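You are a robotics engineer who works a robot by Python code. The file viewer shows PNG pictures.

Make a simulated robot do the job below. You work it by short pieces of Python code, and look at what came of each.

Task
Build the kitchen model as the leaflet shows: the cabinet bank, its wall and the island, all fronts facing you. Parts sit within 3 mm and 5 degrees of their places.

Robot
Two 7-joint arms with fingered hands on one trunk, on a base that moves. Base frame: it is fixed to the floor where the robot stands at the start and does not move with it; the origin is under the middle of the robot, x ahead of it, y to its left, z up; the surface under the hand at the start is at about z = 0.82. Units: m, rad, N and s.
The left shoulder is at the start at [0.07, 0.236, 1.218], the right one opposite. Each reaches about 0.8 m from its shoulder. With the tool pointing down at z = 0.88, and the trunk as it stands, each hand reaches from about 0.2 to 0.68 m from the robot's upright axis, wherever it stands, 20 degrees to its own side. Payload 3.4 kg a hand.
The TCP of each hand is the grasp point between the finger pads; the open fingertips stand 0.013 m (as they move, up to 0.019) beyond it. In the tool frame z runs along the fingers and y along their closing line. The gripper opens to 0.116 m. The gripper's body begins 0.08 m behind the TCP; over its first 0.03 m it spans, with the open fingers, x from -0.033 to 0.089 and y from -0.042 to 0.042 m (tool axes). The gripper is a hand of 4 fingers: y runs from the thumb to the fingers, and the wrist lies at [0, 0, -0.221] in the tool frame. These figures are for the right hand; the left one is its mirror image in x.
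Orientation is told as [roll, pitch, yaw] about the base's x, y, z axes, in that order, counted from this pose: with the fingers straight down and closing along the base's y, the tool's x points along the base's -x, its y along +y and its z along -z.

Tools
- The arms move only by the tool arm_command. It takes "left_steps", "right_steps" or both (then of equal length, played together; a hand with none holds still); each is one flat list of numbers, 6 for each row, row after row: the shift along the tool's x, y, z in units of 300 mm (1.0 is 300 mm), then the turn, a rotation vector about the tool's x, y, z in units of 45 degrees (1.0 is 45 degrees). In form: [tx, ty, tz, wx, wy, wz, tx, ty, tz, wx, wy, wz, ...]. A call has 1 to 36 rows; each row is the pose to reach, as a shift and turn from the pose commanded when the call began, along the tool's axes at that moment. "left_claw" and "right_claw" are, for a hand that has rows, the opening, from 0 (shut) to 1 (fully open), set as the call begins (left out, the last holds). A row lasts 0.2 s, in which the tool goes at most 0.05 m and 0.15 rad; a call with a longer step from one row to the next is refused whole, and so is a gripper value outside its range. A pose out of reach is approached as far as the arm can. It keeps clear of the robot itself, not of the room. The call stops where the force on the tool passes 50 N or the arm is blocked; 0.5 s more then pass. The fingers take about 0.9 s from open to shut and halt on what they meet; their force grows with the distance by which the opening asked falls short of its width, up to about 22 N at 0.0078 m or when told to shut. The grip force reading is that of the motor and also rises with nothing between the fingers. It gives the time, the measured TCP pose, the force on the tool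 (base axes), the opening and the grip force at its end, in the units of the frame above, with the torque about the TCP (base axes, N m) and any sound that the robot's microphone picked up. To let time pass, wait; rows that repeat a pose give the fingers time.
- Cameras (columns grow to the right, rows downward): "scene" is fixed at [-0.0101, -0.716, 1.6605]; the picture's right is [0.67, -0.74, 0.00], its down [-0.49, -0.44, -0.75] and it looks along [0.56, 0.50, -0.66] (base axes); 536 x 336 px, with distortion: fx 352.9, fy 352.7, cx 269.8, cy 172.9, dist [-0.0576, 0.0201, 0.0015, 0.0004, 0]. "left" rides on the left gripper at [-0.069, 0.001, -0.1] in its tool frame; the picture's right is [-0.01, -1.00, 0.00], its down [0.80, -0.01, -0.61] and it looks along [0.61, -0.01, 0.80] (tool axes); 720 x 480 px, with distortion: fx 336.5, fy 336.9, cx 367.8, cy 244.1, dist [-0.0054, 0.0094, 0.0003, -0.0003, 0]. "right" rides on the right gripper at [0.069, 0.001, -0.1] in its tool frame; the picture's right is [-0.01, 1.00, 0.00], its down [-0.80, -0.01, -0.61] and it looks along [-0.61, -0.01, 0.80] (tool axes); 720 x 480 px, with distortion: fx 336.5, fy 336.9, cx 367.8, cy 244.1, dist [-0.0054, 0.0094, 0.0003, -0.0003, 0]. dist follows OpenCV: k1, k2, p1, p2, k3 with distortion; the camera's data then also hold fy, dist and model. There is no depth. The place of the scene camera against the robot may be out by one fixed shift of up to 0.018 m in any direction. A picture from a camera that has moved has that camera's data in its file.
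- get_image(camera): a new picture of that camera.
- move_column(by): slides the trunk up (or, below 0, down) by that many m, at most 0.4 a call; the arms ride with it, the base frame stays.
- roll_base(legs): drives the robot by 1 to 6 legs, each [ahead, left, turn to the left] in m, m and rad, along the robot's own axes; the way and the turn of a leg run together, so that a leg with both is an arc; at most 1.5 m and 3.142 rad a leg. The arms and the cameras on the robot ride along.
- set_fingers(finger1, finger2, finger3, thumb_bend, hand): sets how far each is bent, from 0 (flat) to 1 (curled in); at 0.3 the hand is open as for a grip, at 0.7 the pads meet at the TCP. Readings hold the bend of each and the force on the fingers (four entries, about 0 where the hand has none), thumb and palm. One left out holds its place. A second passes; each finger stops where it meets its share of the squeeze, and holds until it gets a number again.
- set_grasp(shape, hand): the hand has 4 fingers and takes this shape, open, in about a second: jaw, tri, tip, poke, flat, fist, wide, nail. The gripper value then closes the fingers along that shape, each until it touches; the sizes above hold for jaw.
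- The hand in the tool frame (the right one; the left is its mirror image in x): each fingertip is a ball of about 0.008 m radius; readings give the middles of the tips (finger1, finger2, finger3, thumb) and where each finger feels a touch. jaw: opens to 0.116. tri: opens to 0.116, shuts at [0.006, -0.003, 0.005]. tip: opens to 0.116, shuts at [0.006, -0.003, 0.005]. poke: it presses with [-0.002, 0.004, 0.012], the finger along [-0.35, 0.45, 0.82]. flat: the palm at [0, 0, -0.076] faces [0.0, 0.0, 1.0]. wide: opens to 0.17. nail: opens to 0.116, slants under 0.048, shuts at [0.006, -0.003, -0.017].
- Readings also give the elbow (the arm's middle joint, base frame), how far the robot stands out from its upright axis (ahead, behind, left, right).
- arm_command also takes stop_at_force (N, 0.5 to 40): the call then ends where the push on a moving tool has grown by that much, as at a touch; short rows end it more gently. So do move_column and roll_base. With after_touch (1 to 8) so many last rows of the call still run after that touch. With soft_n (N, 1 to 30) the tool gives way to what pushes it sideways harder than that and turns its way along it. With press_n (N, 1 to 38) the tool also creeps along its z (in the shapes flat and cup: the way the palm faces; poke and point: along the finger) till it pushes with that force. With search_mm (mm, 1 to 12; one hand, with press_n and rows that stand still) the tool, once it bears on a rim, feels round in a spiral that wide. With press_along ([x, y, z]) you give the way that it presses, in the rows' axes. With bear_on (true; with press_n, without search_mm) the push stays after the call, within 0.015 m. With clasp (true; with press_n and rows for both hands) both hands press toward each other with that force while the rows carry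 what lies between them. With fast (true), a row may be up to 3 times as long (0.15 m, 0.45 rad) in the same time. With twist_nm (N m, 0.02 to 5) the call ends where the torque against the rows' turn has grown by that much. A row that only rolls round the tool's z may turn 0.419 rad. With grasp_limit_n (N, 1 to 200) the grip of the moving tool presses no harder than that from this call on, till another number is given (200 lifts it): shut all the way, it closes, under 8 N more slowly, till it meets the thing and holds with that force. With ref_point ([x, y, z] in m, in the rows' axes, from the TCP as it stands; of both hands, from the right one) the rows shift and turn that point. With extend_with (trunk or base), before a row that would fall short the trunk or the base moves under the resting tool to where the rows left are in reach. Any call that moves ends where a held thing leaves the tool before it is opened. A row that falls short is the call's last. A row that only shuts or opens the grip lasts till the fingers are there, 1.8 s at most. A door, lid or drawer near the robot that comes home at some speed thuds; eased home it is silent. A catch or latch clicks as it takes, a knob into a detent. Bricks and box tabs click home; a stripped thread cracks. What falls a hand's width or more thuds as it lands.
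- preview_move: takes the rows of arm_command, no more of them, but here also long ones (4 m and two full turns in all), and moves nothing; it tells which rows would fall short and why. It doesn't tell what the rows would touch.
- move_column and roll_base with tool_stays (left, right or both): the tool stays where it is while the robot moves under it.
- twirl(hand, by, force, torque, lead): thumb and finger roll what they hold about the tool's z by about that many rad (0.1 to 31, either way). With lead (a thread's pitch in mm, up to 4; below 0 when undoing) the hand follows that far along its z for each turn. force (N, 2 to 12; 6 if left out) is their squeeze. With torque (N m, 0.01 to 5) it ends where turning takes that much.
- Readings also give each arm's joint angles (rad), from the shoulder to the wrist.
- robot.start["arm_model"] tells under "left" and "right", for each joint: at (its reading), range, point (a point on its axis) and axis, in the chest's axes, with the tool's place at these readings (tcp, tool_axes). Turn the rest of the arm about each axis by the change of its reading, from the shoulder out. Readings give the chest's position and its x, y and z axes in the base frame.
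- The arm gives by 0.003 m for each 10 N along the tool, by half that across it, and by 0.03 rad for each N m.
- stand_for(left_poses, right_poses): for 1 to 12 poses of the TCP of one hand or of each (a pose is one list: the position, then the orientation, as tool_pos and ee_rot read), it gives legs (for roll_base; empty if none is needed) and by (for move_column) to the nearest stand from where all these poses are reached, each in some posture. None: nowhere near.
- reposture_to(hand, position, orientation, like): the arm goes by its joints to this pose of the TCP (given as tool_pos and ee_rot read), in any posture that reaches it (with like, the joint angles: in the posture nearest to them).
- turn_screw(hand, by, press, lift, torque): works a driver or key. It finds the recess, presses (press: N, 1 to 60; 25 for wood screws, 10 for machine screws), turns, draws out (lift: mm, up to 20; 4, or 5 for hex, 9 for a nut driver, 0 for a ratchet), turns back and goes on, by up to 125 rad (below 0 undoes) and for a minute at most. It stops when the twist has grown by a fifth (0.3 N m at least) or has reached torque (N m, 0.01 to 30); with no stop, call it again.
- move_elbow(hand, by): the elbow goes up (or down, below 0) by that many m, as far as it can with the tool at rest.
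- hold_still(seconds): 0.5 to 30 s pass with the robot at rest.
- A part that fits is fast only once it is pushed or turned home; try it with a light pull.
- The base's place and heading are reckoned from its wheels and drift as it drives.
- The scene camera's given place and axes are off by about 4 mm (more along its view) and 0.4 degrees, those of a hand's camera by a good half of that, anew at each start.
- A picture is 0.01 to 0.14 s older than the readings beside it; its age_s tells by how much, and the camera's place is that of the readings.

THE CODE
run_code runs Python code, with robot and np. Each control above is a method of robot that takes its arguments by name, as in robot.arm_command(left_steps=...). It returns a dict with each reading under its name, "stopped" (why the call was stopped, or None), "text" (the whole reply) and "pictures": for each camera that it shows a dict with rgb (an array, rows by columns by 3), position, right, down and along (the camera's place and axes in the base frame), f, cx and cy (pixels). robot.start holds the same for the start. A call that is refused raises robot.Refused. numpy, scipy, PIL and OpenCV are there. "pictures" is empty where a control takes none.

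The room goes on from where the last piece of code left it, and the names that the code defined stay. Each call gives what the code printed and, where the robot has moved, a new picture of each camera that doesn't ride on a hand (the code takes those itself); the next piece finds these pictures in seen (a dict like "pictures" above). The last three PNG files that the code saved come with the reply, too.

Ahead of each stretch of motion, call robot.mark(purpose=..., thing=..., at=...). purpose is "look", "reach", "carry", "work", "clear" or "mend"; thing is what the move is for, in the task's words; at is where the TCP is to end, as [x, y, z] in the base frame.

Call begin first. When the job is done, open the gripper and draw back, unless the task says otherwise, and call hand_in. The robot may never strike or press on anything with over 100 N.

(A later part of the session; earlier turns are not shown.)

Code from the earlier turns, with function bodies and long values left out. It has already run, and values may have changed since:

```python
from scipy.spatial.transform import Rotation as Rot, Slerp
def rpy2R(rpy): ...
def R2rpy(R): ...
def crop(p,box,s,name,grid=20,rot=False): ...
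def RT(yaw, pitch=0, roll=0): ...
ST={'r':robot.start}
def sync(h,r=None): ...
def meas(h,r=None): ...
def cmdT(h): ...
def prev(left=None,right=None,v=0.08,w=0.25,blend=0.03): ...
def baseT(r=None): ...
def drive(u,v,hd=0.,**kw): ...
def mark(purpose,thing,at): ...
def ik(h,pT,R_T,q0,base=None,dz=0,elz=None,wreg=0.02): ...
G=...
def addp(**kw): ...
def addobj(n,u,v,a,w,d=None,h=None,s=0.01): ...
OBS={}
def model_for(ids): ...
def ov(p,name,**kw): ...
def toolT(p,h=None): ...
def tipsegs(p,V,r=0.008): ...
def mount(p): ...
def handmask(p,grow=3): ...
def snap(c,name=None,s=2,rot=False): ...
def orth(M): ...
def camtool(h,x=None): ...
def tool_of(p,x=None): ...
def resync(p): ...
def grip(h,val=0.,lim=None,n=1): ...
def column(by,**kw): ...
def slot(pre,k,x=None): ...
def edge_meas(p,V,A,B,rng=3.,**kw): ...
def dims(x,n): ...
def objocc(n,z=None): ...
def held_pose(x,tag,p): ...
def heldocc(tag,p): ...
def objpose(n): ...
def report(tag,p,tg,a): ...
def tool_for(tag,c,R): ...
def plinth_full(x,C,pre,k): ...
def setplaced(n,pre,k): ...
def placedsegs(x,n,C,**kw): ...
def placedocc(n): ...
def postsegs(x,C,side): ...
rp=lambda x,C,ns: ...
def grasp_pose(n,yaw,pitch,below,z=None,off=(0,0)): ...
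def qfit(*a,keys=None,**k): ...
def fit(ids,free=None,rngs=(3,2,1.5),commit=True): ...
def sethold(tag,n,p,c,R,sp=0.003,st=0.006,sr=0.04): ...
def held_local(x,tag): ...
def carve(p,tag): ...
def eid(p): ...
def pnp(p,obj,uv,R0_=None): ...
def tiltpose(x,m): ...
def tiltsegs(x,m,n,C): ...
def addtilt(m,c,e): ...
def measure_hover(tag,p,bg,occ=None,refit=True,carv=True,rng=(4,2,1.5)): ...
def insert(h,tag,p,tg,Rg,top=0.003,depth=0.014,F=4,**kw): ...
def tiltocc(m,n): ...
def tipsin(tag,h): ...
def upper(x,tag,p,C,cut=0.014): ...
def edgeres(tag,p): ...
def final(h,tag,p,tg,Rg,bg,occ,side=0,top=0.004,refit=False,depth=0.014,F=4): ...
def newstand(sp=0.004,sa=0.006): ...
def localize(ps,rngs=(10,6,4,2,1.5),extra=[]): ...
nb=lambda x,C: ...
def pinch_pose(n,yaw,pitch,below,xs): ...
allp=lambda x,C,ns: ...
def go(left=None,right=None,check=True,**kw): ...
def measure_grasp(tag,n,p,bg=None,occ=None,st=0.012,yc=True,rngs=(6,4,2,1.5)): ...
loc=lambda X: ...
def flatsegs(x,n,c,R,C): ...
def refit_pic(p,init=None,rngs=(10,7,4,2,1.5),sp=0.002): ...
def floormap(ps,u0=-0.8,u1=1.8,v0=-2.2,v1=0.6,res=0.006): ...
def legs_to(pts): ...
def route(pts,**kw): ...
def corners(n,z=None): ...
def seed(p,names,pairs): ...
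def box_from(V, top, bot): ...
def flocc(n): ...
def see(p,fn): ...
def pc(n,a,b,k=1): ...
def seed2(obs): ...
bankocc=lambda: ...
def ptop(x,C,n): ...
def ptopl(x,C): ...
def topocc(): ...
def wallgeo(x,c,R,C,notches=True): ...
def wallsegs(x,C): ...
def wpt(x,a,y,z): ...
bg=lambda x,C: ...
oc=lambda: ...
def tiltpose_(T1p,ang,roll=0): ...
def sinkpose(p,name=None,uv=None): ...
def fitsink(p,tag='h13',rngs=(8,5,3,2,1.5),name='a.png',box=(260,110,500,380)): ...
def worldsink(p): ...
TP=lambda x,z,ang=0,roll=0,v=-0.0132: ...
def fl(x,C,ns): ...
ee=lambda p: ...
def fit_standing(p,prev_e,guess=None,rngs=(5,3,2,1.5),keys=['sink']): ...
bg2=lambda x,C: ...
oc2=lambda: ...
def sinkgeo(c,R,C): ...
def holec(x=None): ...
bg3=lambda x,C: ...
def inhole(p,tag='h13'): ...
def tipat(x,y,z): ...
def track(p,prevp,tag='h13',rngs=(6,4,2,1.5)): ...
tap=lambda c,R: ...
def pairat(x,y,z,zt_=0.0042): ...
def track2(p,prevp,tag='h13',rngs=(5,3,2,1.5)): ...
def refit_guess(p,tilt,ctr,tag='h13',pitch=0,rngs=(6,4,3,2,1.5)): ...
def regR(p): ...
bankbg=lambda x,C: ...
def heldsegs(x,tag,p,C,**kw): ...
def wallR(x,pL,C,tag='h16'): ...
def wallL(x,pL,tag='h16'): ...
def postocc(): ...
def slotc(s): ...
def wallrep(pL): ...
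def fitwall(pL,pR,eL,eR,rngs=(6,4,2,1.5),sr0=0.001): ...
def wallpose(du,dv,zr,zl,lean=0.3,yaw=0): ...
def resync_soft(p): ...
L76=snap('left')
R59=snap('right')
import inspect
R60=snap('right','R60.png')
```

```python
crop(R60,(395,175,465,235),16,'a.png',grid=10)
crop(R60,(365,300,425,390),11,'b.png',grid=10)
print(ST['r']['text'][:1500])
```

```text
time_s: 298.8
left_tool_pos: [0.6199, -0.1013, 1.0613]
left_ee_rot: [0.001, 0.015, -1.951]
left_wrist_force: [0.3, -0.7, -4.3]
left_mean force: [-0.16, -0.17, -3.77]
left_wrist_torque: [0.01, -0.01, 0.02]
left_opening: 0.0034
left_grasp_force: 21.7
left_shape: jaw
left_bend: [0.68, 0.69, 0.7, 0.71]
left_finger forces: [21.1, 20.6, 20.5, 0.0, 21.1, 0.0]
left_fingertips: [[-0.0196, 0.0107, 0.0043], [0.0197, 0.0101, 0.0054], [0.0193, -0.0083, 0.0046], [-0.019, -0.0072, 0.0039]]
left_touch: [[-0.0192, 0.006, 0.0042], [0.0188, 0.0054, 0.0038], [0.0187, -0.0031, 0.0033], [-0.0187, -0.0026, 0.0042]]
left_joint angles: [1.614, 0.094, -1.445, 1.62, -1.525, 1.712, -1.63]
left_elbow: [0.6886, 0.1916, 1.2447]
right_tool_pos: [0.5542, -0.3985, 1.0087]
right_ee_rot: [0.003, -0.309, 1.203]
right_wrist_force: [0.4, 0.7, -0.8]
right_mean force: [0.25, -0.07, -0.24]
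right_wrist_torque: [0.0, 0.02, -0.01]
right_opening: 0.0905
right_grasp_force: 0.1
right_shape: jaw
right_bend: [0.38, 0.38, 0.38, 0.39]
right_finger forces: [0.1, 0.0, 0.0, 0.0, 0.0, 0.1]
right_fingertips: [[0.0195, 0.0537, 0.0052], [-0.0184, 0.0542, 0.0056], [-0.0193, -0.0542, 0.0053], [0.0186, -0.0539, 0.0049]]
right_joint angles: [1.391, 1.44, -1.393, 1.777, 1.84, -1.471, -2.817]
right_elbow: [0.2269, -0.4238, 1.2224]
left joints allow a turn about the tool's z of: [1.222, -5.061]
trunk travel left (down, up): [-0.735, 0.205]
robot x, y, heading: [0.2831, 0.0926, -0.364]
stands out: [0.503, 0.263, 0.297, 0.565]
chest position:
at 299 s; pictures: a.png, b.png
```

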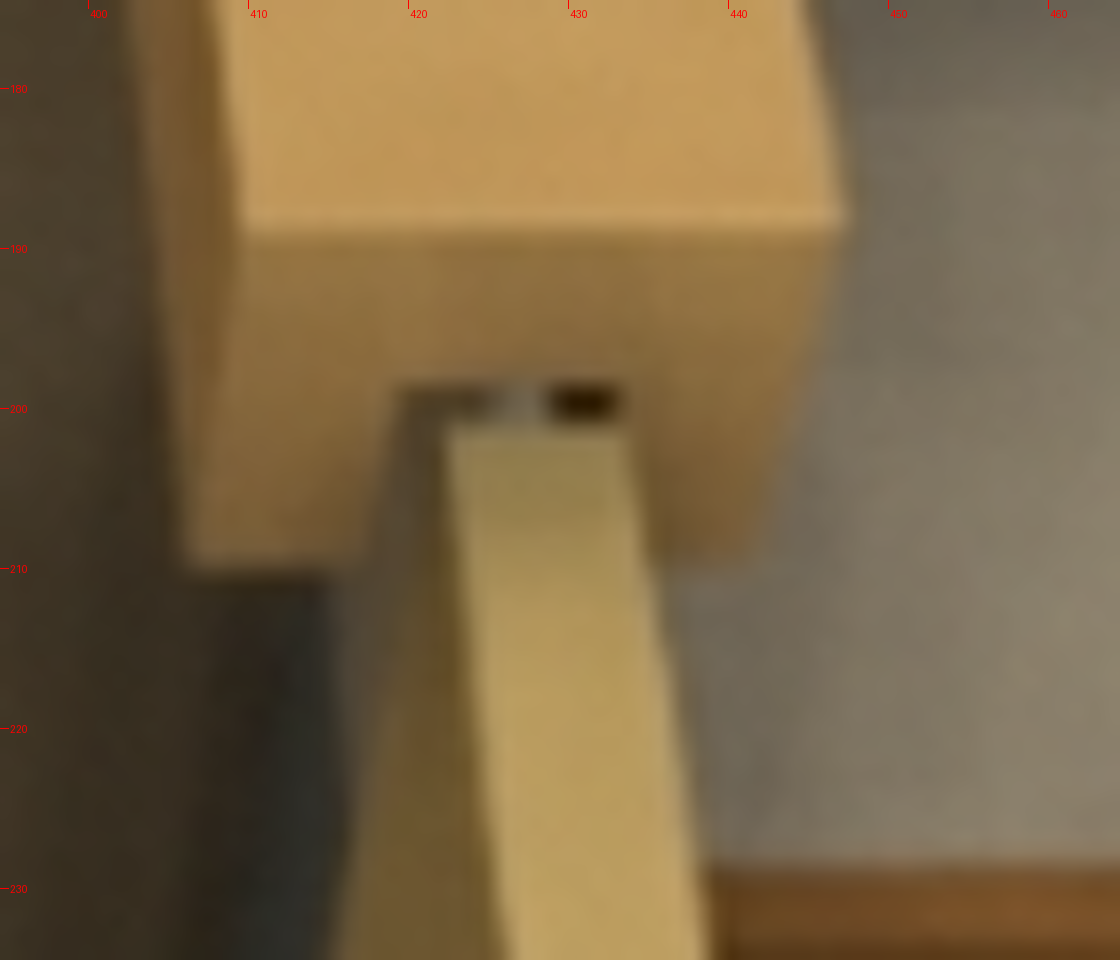

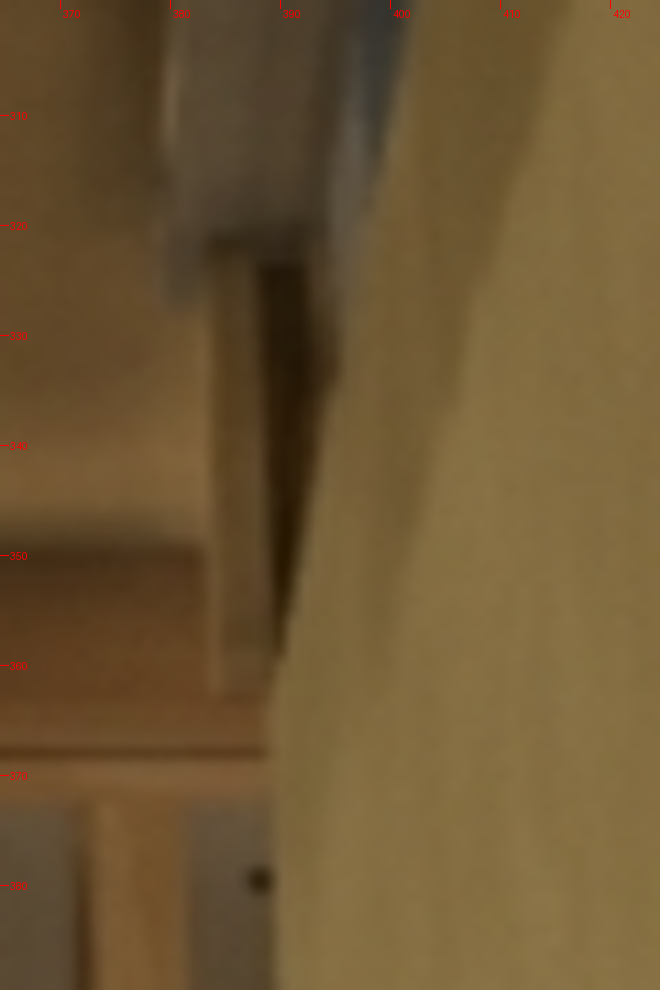

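```python
p0,R0=cmdT('left')
mark('carry','wall',[0.612,0.135,0.988])
Rz=Rot.from_euler('z',0.15,degrees=True).as_matrix()
go(left=[(p0+[0.0010,-0.0005,0.0003],Rz@R0),(p0+[0.0010,-0.0005,-0.0032],Rz@R0)],v=0.0012,blend=0,hold=2,stop_at_force=2.5)
L78=snap('left','L78.png'); R61=snap('right','R61.png')
fitwall(L78,R61,ee(L76),ee(R59))
crop(R61,(395,175,465,235),16,'a.png',grid=10)
crop(R61,(365,300,425,390),11,'b.png',grid=10)
```

```text
NOTE ["left joints allow a turn about the tool's z of: [1.222, -5.061]"]
left T [0.613 0.135 1.059] rpy [  0.    1.  -90.2] F [ 0.2  0.5 -3.6] Tq [-0.01  0.01 -0.03] open 0.0022 gf 22.1 q [1.611, 0.093, -1.449, 1.616, -1.529, 1.709, -1.623] stop None
pic 155 left
pic 156 right
Traceback (most recent call last):
  File "code15", line 33, in m
    p,fn=OBS[i]; V=vw(x,p); o.append((p,V,fn(x,V['position'])))
                                          ~~^^^^^^^^^^^^^^^^^
  File "code158", line 1, in <lambda>
    bankbg=lambda x,C:allp(x,C,['dish','oven','fridge'])+postsegs(x,C,'r')+postsegs(x,C,'l')+plinth_segs(x,C,[],range(3))+ptop(x,C,'tops')+ptopl(x,C)[:4]
                      ~~~~^^^^^^^^^^^^^^^^^^^^^^^^^^^^^^
  File "code58", line 8, in <lambda>
    allp=lambda x,C,ns:sum([placedsegs(x,n,C) for n in ns],[])
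                            ~~~~~~~~~~^^^^^^^
  File "code26", line 8, in placedsegs
    return box_all(C,[x[m+'_u'],x[m+'_v'],x['zp']-0.009],Rz(x[m+'_a']),d,w,h,x['rim'] if n+'_h' not in x else 0,**kw)
                                                         ~~^^^^^^^^^^^
TypeError: 'numpy.ndarray' object is not callable
at 300 s; pictures: scene, L78.png, R61.png
```

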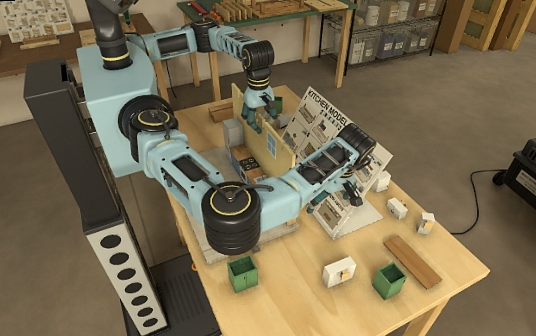

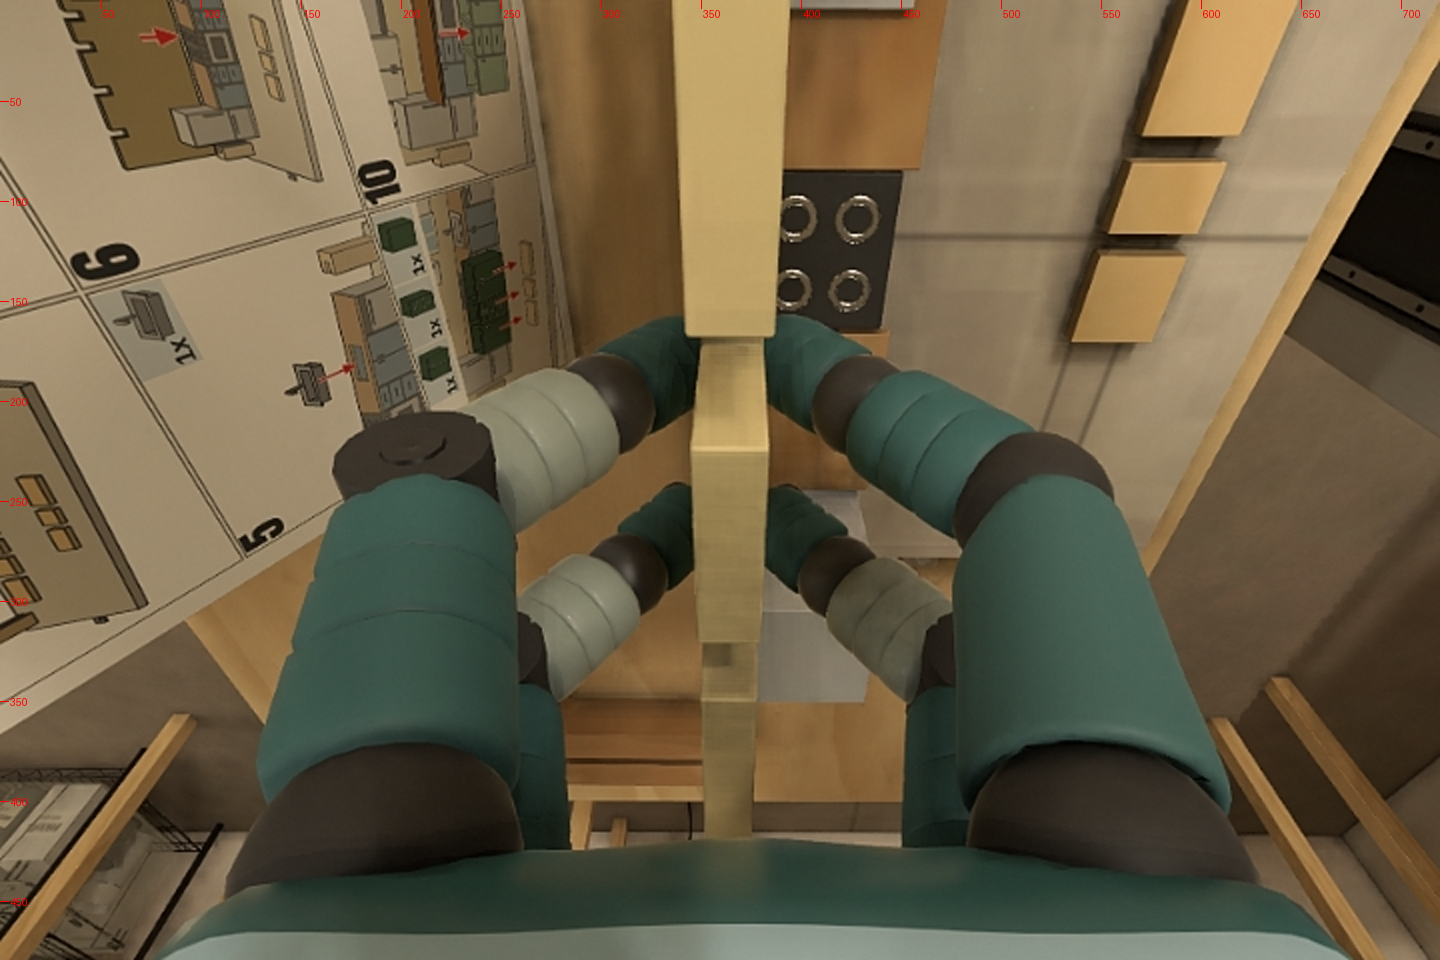

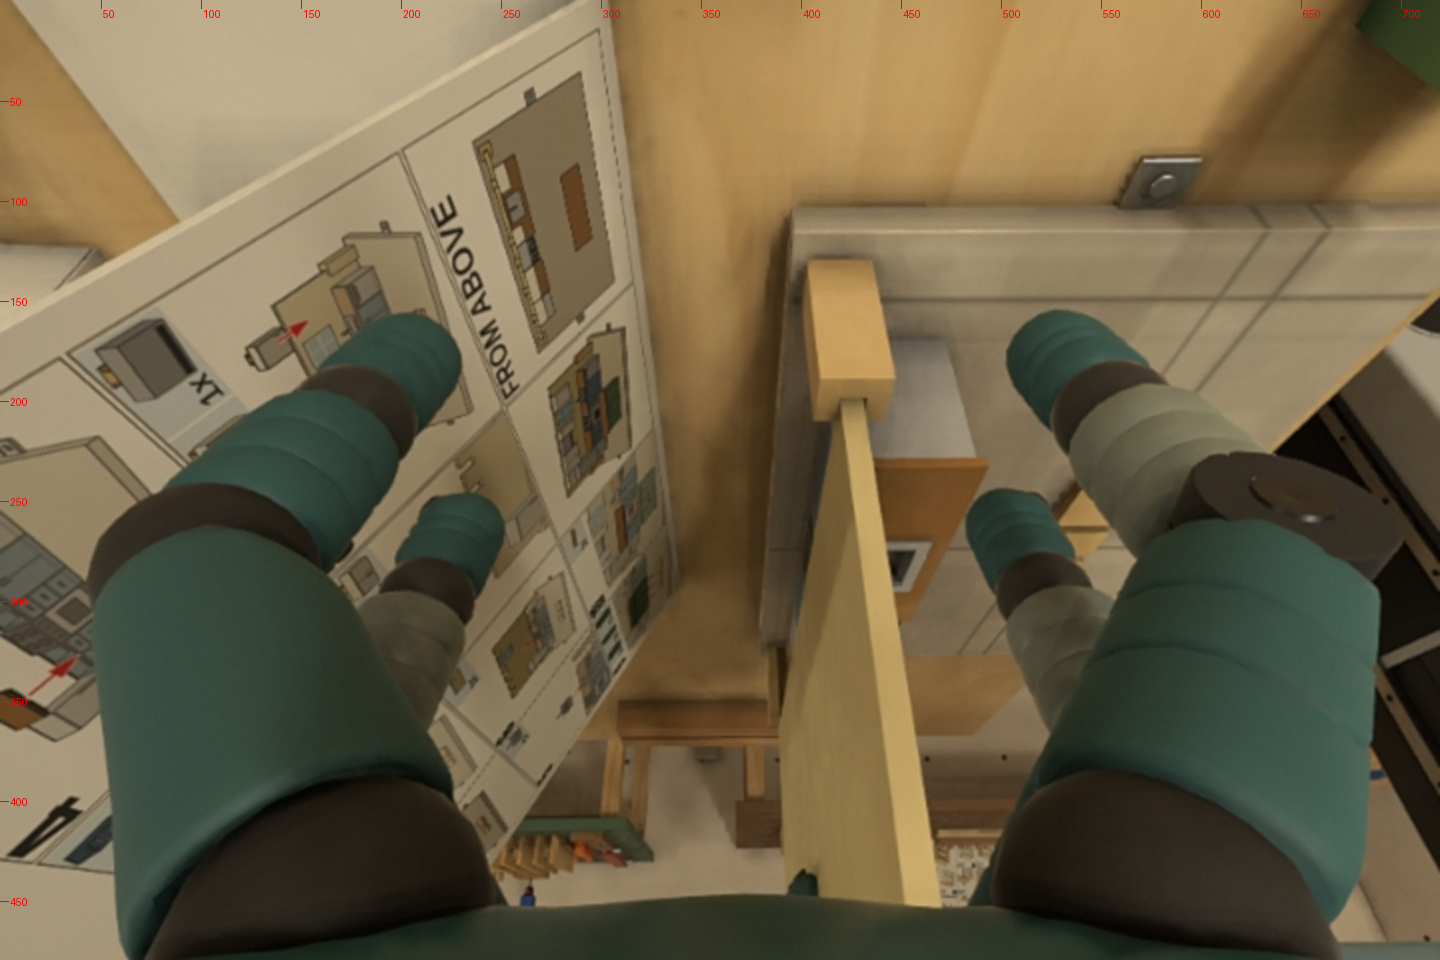

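```python
import types
for k,v in list(globals().items()):
    if isinstance(v,types.FunctionType):
        nm=set(v.__code__.co_names)
        for c in v.__code__.co_consts:
            if hasattr(c,'co_names'): nm|=set(c.co_names)
        if nm&{'R0','p0'}: print(k,nm&{'R0','p0'})
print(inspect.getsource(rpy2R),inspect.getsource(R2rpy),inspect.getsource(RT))
print(G['dish_a'] if 'dish_a' in G else None, G['pa'])
import linecache
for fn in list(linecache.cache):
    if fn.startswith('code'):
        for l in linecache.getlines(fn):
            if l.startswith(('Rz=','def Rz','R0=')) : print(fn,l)
```

```text
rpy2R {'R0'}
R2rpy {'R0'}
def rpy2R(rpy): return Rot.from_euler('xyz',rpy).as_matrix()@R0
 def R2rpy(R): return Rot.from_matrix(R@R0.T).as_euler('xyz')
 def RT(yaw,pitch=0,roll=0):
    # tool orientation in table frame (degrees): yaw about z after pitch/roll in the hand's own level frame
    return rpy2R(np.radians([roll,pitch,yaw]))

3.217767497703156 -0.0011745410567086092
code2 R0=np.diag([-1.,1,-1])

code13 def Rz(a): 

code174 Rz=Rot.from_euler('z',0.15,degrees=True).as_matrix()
at 300 s; pictures: none, as the robot has not moved
```

```python
R0=np.diag([-1.,1,-1])
ls=linecache.getlines('code13'); i=[k for k,l in enumerate(ls) if l.startswith('def Rz')][0]
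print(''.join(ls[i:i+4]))
src=ls[i]
for l in ls[i+1:]:
    if l.startswith((' ','\t')): src+=l
    else: break
exec(src); print(Rz(0.1))
for p_ in (L78,R61): OBS.pop(p_['id'],None)
L78=snap('left'); R61=snap('right')
fitwall(L78,R61,ee(L76),ee(R59))
crop(R61,(395,175,465,235),16,'a.png',grid=10)
crop(R61,(365,300,425,390),11,'b.png',grid=10)
print(meas('left'),cmdT('left'))
```

```text
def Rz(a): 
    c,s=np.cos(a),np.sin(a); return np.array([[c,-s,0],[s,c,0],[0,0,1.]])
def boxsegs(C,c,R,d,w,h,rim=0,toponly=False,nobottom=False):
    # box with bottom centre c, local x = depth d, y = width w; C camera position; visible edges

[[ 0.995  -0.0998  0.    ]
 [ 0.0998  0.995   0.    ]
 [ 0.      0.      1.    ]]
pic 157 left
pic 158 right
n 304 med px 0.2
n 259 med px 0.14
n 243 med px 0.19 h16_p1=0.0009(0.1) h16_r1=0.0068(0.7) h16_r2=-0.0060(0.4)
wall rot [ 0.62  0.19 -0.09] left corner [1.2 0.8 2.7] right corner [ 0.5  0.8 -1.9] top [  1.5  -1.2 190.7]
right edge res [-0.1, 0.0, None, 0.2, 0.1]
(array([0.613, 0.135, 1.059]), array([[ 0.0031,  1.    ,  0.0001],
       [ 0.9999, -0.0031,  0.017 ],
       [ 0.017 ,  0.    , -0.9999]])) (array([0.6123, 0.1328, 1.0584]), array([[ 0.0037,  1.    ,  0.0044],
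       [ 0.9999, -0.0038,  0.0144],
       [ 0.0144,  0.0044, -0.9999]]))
at 300 s; pictures: a.png, b.png
```

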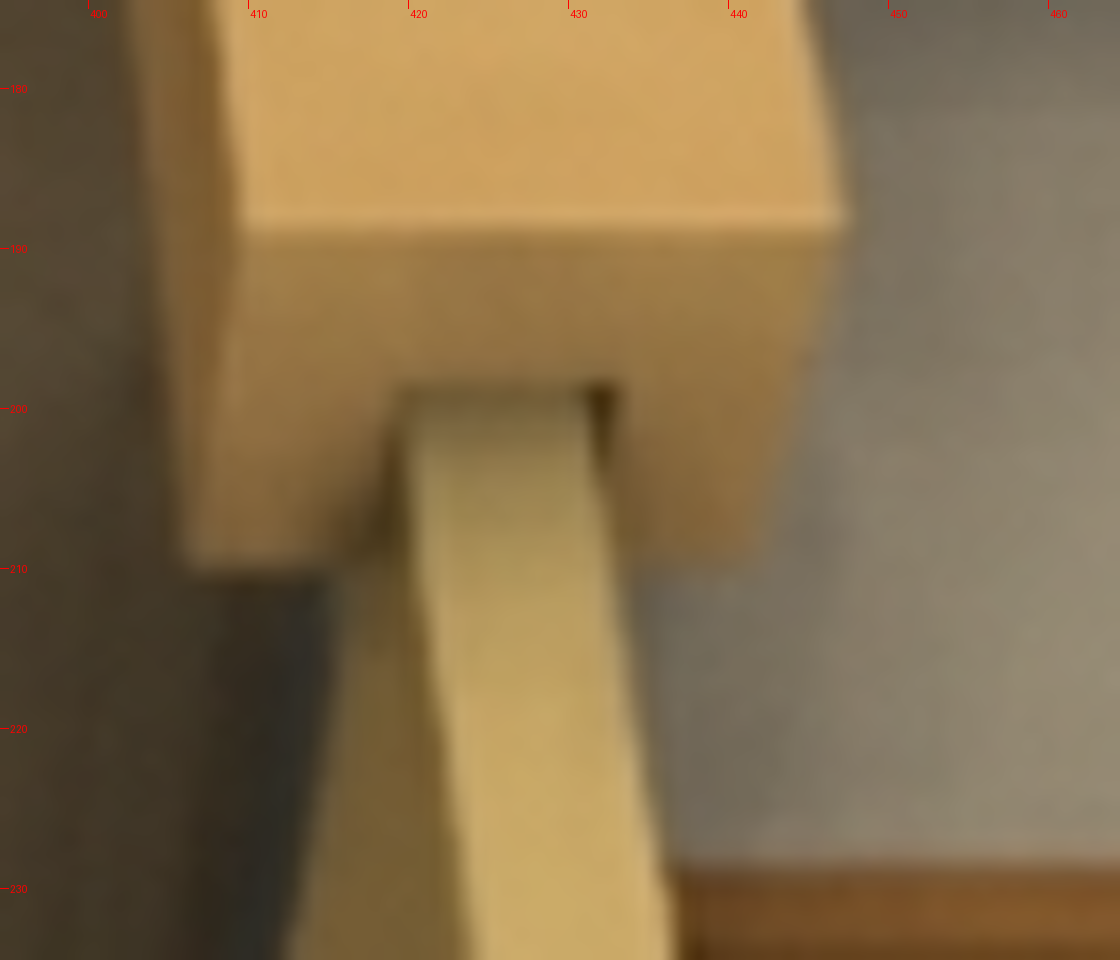

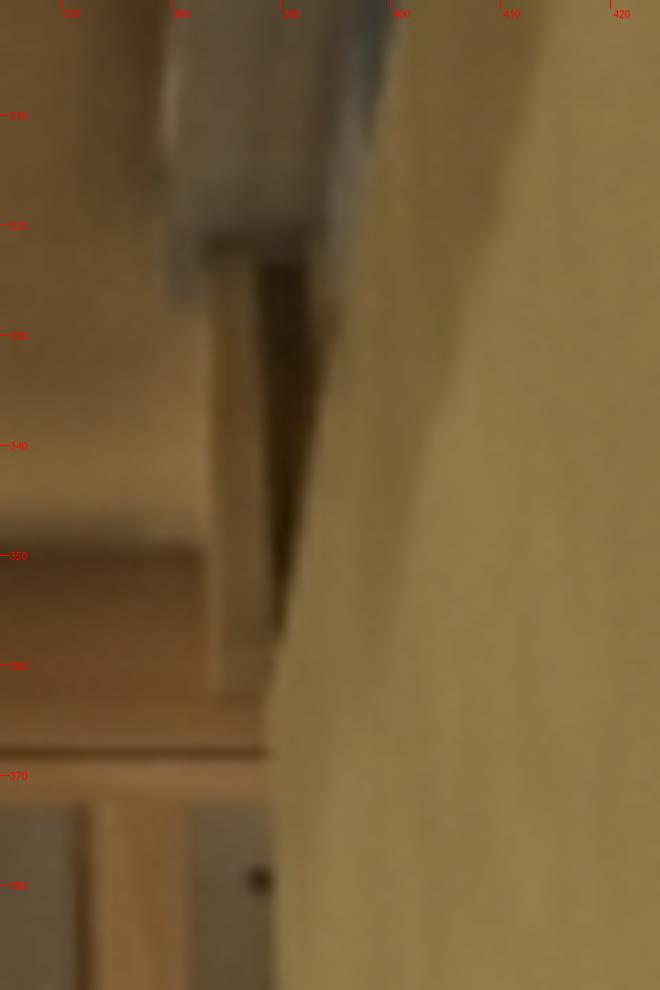

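```python
pc_,Rc_=cmdT('left')
go(left=[(pc_+[-0.0009,-0.0006,-0.0008],Rc_),(pc_+[-0.0009,-0.0006,-0.0075],Rc_)],v=0.0015,blend=0,hold=2,stop_at_force=2.0)
L79=snap('left'); R62=snap('right')
fitwall(L79,R62,ee(L78),ee(R61))
crop(R62,(395,175,465,235),16,'a.png',grid=10)
crop(R62,(365,300,425,390),11,'b.png',grid=10)
print(ST['r']['left_mean force'],ST['r']['left_wrist_torque'])
```

```text
NOTE ["left joints allow a turn about the tool's z of: [1.222, -4.538]"]
left T [0.6115 0.1332 1.052 ] rpy [  0.    1.  -90.2] F [ 0.1  0.3 -3.7] Tq [-0.03  0.01 -0.01] open 0.0022 gf 22.2 q [1.6, 0.093, -1.459, 1.623, -1.539, 1.696, -1.616] stop None
pic 159 left
pic 160 right
n 321 med px 0.16
n 253 med px 0.17
n 250 med px 0.24 h16_p1=0.0015(0.2) h16_r1=0.0028(0.8) h16_r2=-0.0001(0.4)
wall rot [ 0.91 -0.05 -0.  ] left corner [ 0.2 -2.  -2.7] right corner [ 0.1 -1.9 -9.4] top [ -0.   -5.  184.2]
right edge res [0.0, 0.2, -0.2, -0.2, 0.2]
[-0.12, -0.11, -3.37] [-0.02, 0.02, -0.01]
at 302 s; pictures: scene, a.png, b.png
```

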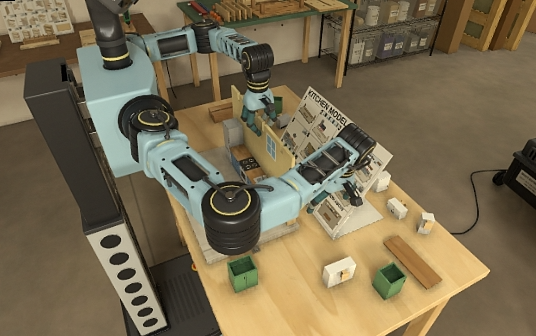

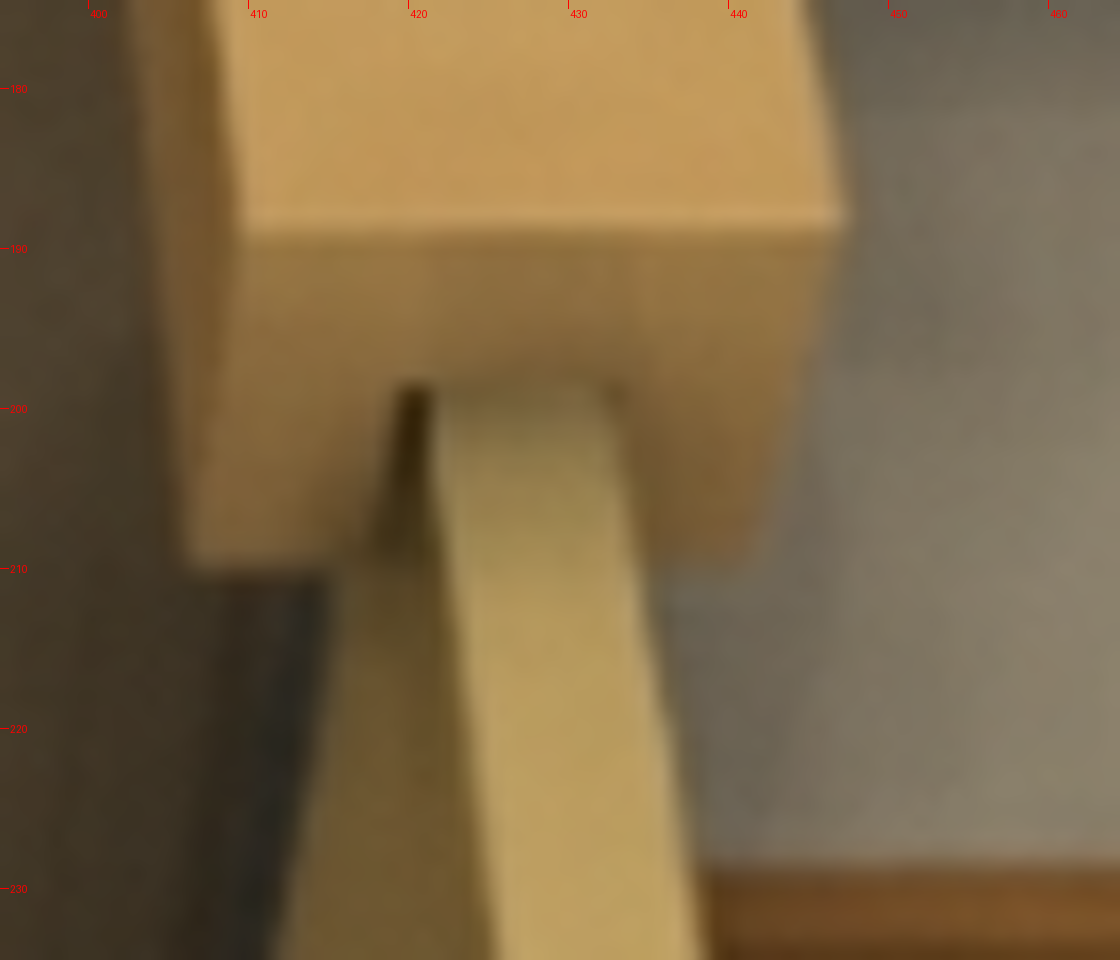

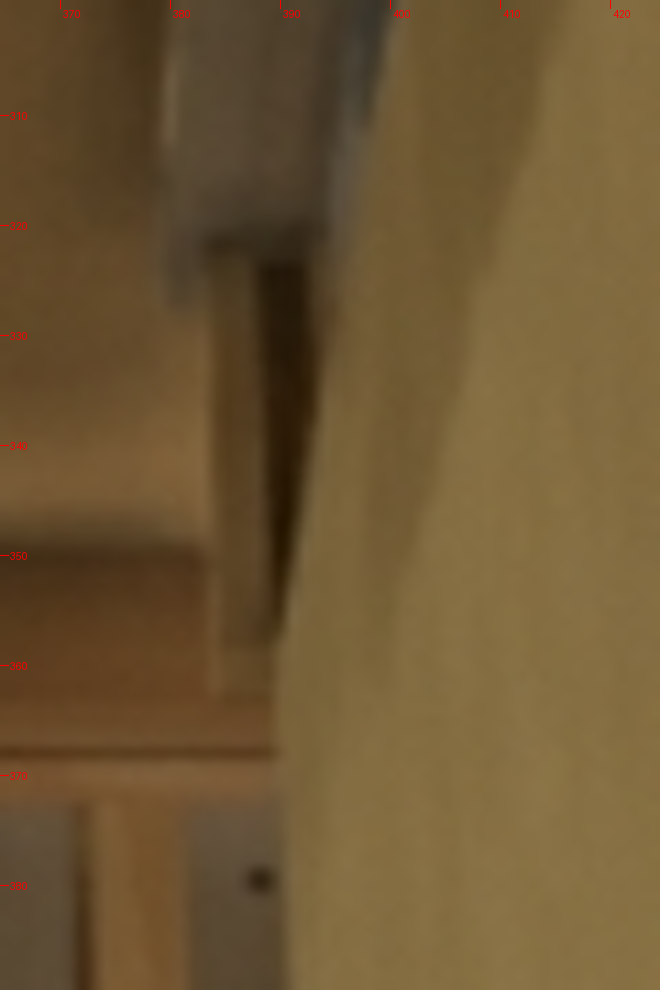

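```python
pc_,Rc_=cmdT('left')
Rx_=Rot.from_euler('x',-0.7,degrees=True).as_matrix()
a1=pc_+[0.0003,0.0024,-0.012]
go(left=[(a1,Rx_@Rc_),(a1+[0,0,-0.058],Rx_@Rc_)],v=0.0045,blend=0,hold=1,stop_at_force=5.0)
print(ST['r']['left_wrist_force'],ST['r']['left_wrist_torque'])
L80=snap('left','L80.png'); R63=snap('right','R63.png')
fitwall(L80,R63,ee(L79),ee(R62))
```

```text
STOPPED stopped in row 17 (left hand): the force on the tool changed by as much as was asked; the commanded pose now lies on the row's line, as far along as the tool got
NOTE ["left joints allow a turn about the tool's z of: [1.222, -4.712]", "stopped in row 17 (left hand): the force on the tool changed by as much as was asked; the commanded pose now lies on the row's line, as far along as the tool got"]
left T [0.6119 0.1362 0.9882] rpy [  0.2   0.1 -90.1] F [-0.9  0.2 -3.3] Tq [-0.13  0.06 -0.01] open 0.0025 gf 21.9 q [1.503, 0.117, -1.559, 1.649, -1.646, 1.58, -1.62] stop stopped in row 17 (left hand): the force on the tool changed by as much as was asked; the commanded pose now lies on the row's line, as far along as the tool got
[-0.8, 0.5, -3.3] [-0.1, 0.1, -0.01]
pic 161 left
pic 162 right
n 283 med px 0.15
n 249 med px 0.16
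n 241 med px 0.33 h16_p1=-0.0000(0.2) h16_r1=0.0111(1.0) h16_r2=-0.0037(0.4)
wall rot [-0.18  0.33  0.05] left corner [ -0.4  -0.5 -71.6] right corner [ -0.   -0.5 -70.3] top [  0.9   0.1 119.4]
right edge res [-0.1, -0.0, None, 0.0, -0.6]
at 306 s; pictures: scene, L80.png, R63.png
```

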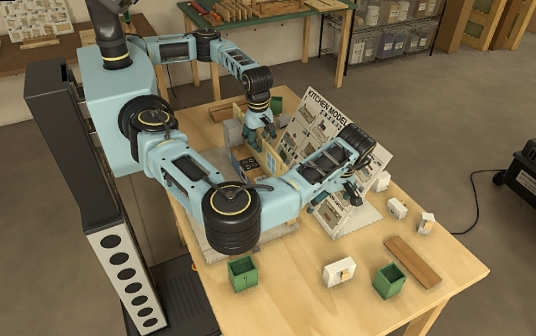

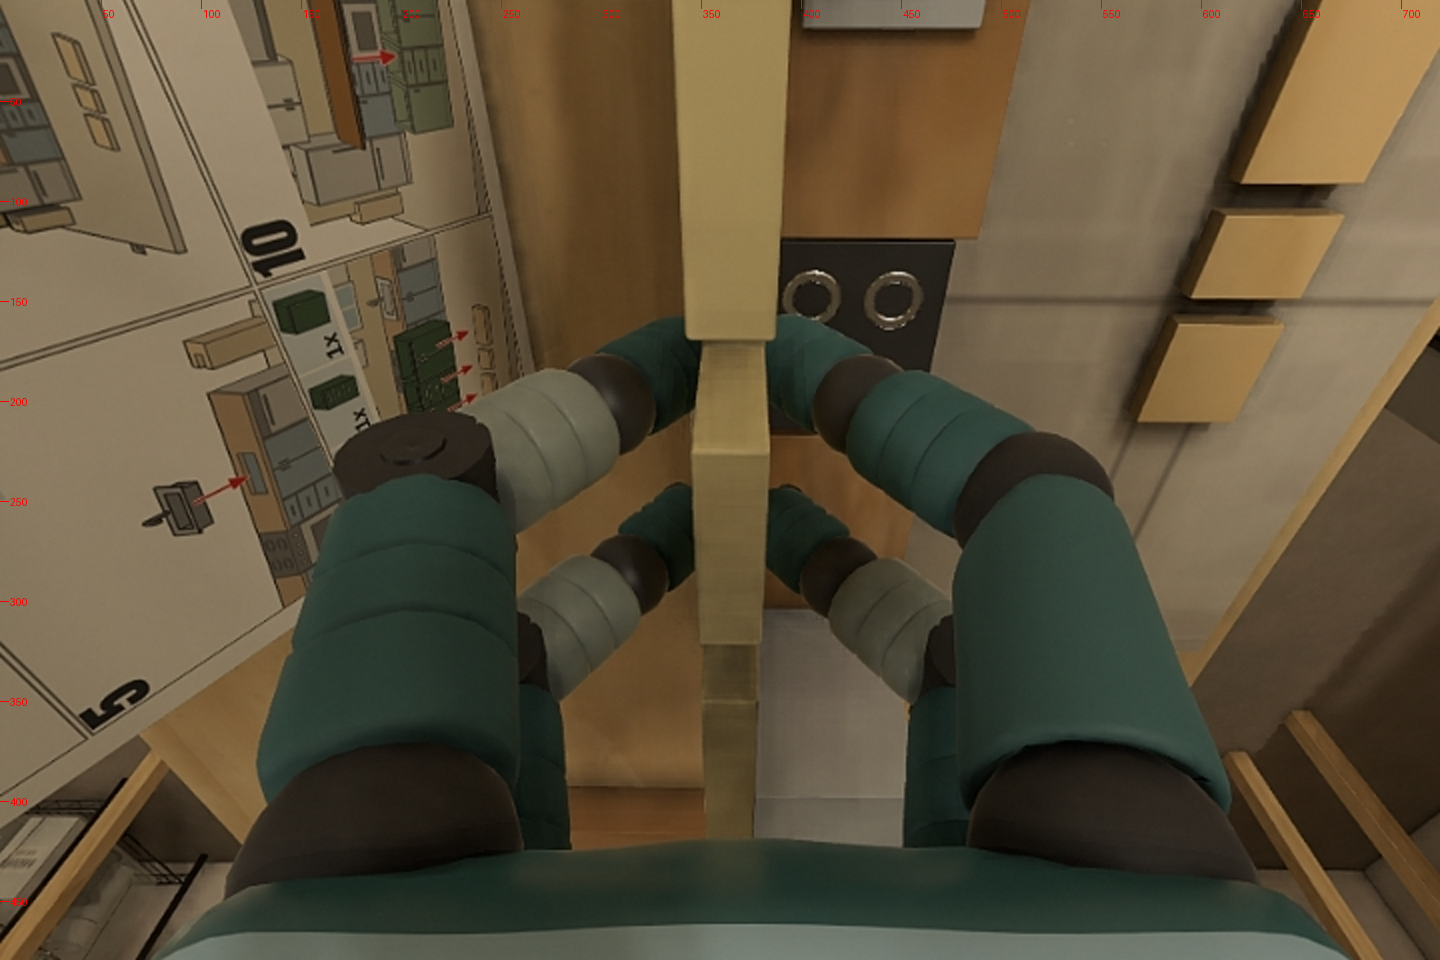

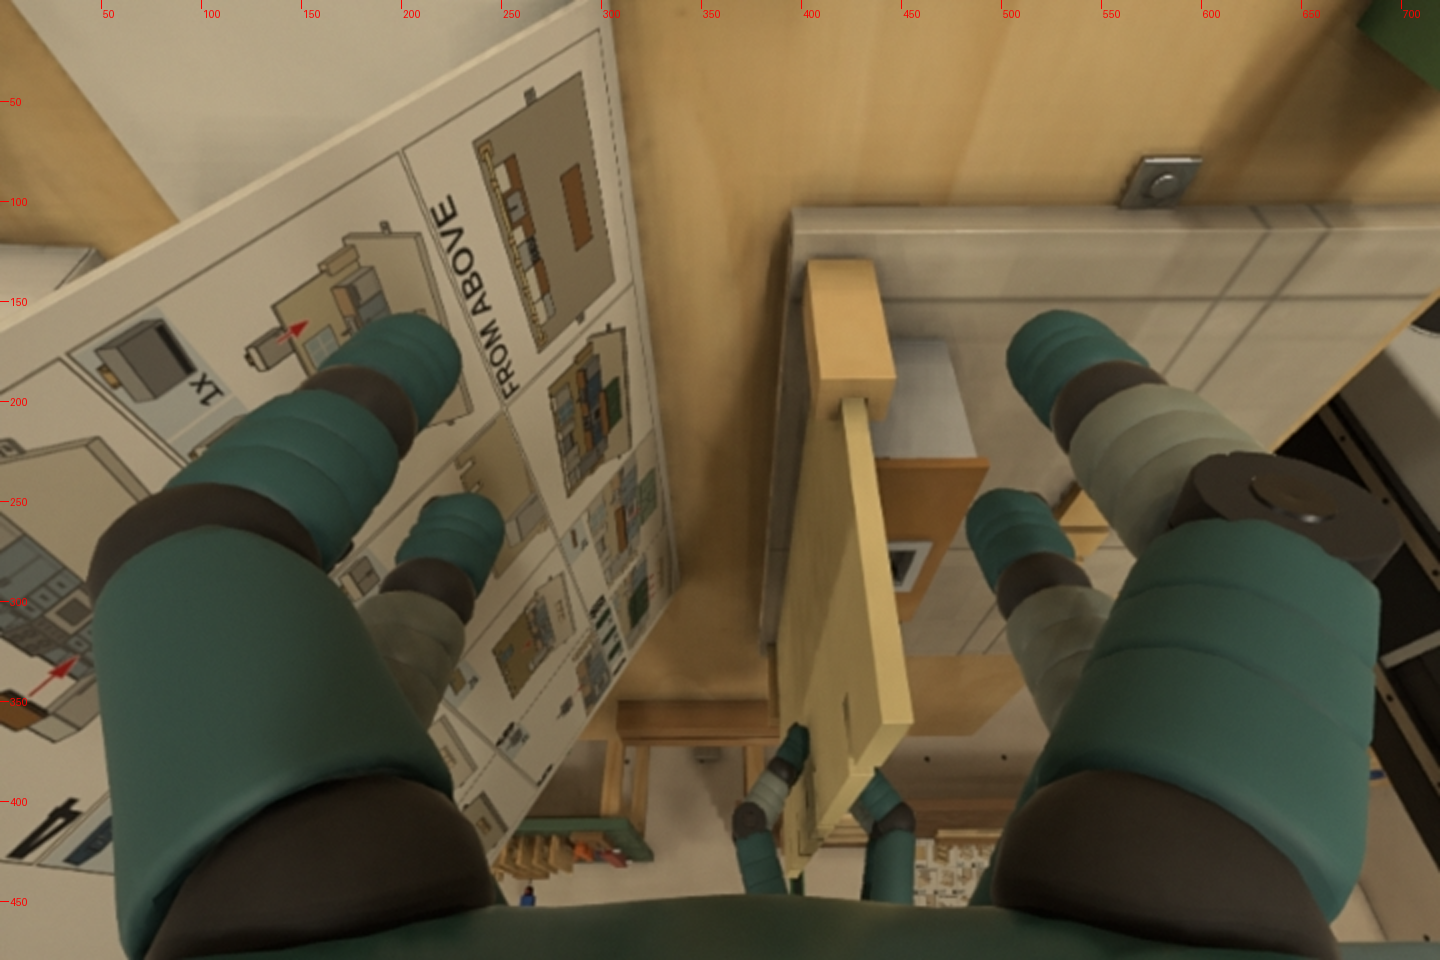

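```python
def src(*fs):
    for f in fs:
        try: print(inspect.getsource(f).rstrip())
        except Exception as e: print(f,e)
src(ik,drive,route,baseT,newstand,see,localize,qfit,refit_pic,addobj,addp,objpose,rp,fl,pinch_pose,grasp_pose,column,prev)
```

```text
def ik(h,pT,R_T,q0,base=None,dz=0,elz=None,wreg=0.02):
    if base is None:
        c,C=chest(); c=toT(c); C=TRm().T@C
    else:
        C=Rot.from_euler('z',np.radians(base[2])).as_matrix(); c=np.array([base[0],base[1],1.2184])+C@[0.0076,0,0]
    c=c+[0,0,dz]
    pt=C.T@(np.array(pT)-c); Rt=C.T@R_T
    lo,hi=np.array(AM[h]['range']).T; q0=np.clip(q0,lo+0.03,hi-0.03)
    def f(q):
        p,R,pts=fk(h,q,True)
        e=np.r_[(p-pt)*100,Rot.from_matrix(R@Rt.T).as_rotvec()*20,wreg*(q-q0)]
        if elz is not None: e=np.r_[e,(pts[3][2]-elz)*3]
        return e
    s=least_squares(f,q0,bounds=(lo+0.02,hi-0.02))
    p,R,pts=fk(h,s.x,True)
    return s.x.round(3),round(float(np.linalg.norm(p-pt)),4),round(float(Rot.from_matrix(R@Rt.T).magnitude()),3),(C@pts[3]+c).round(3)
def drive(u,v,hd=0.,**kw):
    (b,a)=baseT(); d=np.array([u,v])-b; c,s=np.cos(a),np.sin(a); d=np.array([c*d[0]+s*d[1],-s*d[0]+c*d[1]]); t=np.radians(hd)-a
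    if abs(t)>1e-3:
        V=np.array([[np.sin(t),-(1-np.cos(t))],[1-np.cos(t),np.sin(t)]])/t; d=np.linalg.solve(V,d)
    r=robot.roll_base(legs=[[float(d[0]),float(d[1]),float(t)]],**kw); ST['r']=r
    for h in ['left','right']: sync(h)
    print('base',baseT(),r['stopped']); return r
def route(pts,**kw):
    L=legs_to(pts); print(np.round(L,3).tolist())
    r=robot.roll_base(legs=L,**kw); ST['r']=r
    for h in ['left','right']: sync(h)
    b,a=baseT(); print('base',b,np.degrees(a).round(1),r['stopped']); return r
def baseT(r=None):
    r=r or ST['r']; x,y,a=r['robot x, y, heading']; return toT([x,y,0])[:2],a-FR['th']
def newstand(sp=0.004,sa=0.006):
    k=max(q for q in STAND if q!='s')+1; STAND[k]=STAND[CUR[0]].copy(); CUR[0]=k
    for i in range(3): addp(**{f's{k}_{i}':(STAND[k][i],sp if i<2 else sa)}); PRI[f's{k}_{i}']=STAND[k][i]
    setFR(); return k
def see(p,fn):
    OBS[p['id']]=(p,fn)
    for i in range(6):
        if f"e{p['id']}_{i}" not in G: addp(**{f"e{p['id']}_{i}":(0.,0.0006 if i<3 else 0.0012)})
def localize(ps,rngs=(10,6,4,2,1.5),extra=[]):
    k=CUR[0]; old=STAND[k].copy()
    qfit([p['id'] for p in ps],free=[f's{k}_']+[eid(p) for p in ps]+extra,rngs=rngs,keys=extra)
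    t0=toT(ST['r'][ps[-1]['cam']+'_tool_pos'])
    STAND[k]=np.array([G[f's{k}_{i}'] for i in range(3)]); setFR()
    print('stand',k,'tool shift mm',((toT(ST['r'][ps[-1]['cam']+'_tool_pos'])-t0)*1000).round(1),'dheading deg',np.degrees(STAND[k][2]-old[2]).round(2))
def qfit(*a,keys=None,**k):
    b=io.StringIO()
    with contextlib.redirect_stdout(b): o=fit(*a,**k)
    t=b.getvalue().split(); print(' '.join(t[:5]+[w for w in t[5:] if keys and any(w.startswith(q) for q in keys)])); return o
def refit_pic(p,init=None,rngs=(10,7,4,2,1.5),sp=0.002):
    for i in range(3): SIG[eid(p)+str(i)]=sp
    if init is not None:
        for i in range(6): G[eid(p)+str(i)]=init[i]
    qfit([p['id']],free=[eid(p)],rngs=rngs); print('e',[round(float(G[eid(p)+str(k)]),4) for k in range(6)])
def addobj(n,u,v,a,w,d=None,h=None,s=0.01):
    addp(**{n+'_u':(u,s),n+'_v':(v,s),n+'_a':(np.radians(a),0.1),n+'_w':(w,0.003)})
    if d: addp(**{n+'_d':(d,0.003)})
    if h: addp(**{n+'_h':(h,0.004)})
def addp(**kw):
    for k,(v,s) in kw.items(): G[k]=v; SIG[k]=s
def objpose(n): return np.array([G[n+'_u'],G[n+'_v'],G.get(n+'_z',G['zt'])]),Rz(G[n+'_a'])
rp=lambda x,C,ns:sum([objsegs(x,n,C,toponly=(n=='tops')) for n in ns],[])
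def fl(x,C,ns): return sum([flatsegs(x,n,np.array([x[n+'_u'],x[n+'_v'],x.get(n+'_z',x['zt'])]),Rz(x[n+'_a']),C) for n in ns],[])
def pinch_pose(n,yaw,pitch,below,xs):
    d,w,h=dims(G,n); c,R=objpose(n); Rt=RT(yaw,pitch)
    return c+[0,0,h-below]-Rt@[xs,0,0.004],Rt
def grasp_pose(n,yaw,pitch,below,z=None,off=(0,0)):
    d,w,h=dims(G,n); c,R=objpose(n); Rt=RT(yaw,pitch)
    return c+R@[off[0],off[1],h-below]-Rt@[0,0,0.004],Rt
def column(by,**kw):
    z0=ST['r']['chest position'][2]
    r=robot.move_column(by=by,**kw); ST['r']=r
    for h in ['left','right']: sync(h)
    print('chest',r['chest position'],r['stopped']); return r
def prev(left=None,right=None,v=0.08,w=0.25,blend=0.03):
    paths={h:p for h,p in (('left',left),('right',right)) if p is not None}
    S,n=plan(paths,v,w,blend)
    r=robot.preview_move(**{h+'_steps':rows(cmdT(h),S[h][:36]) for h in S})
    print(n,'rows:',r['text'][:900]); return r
at 306 s; pictures: none, as the robot has not moved
```

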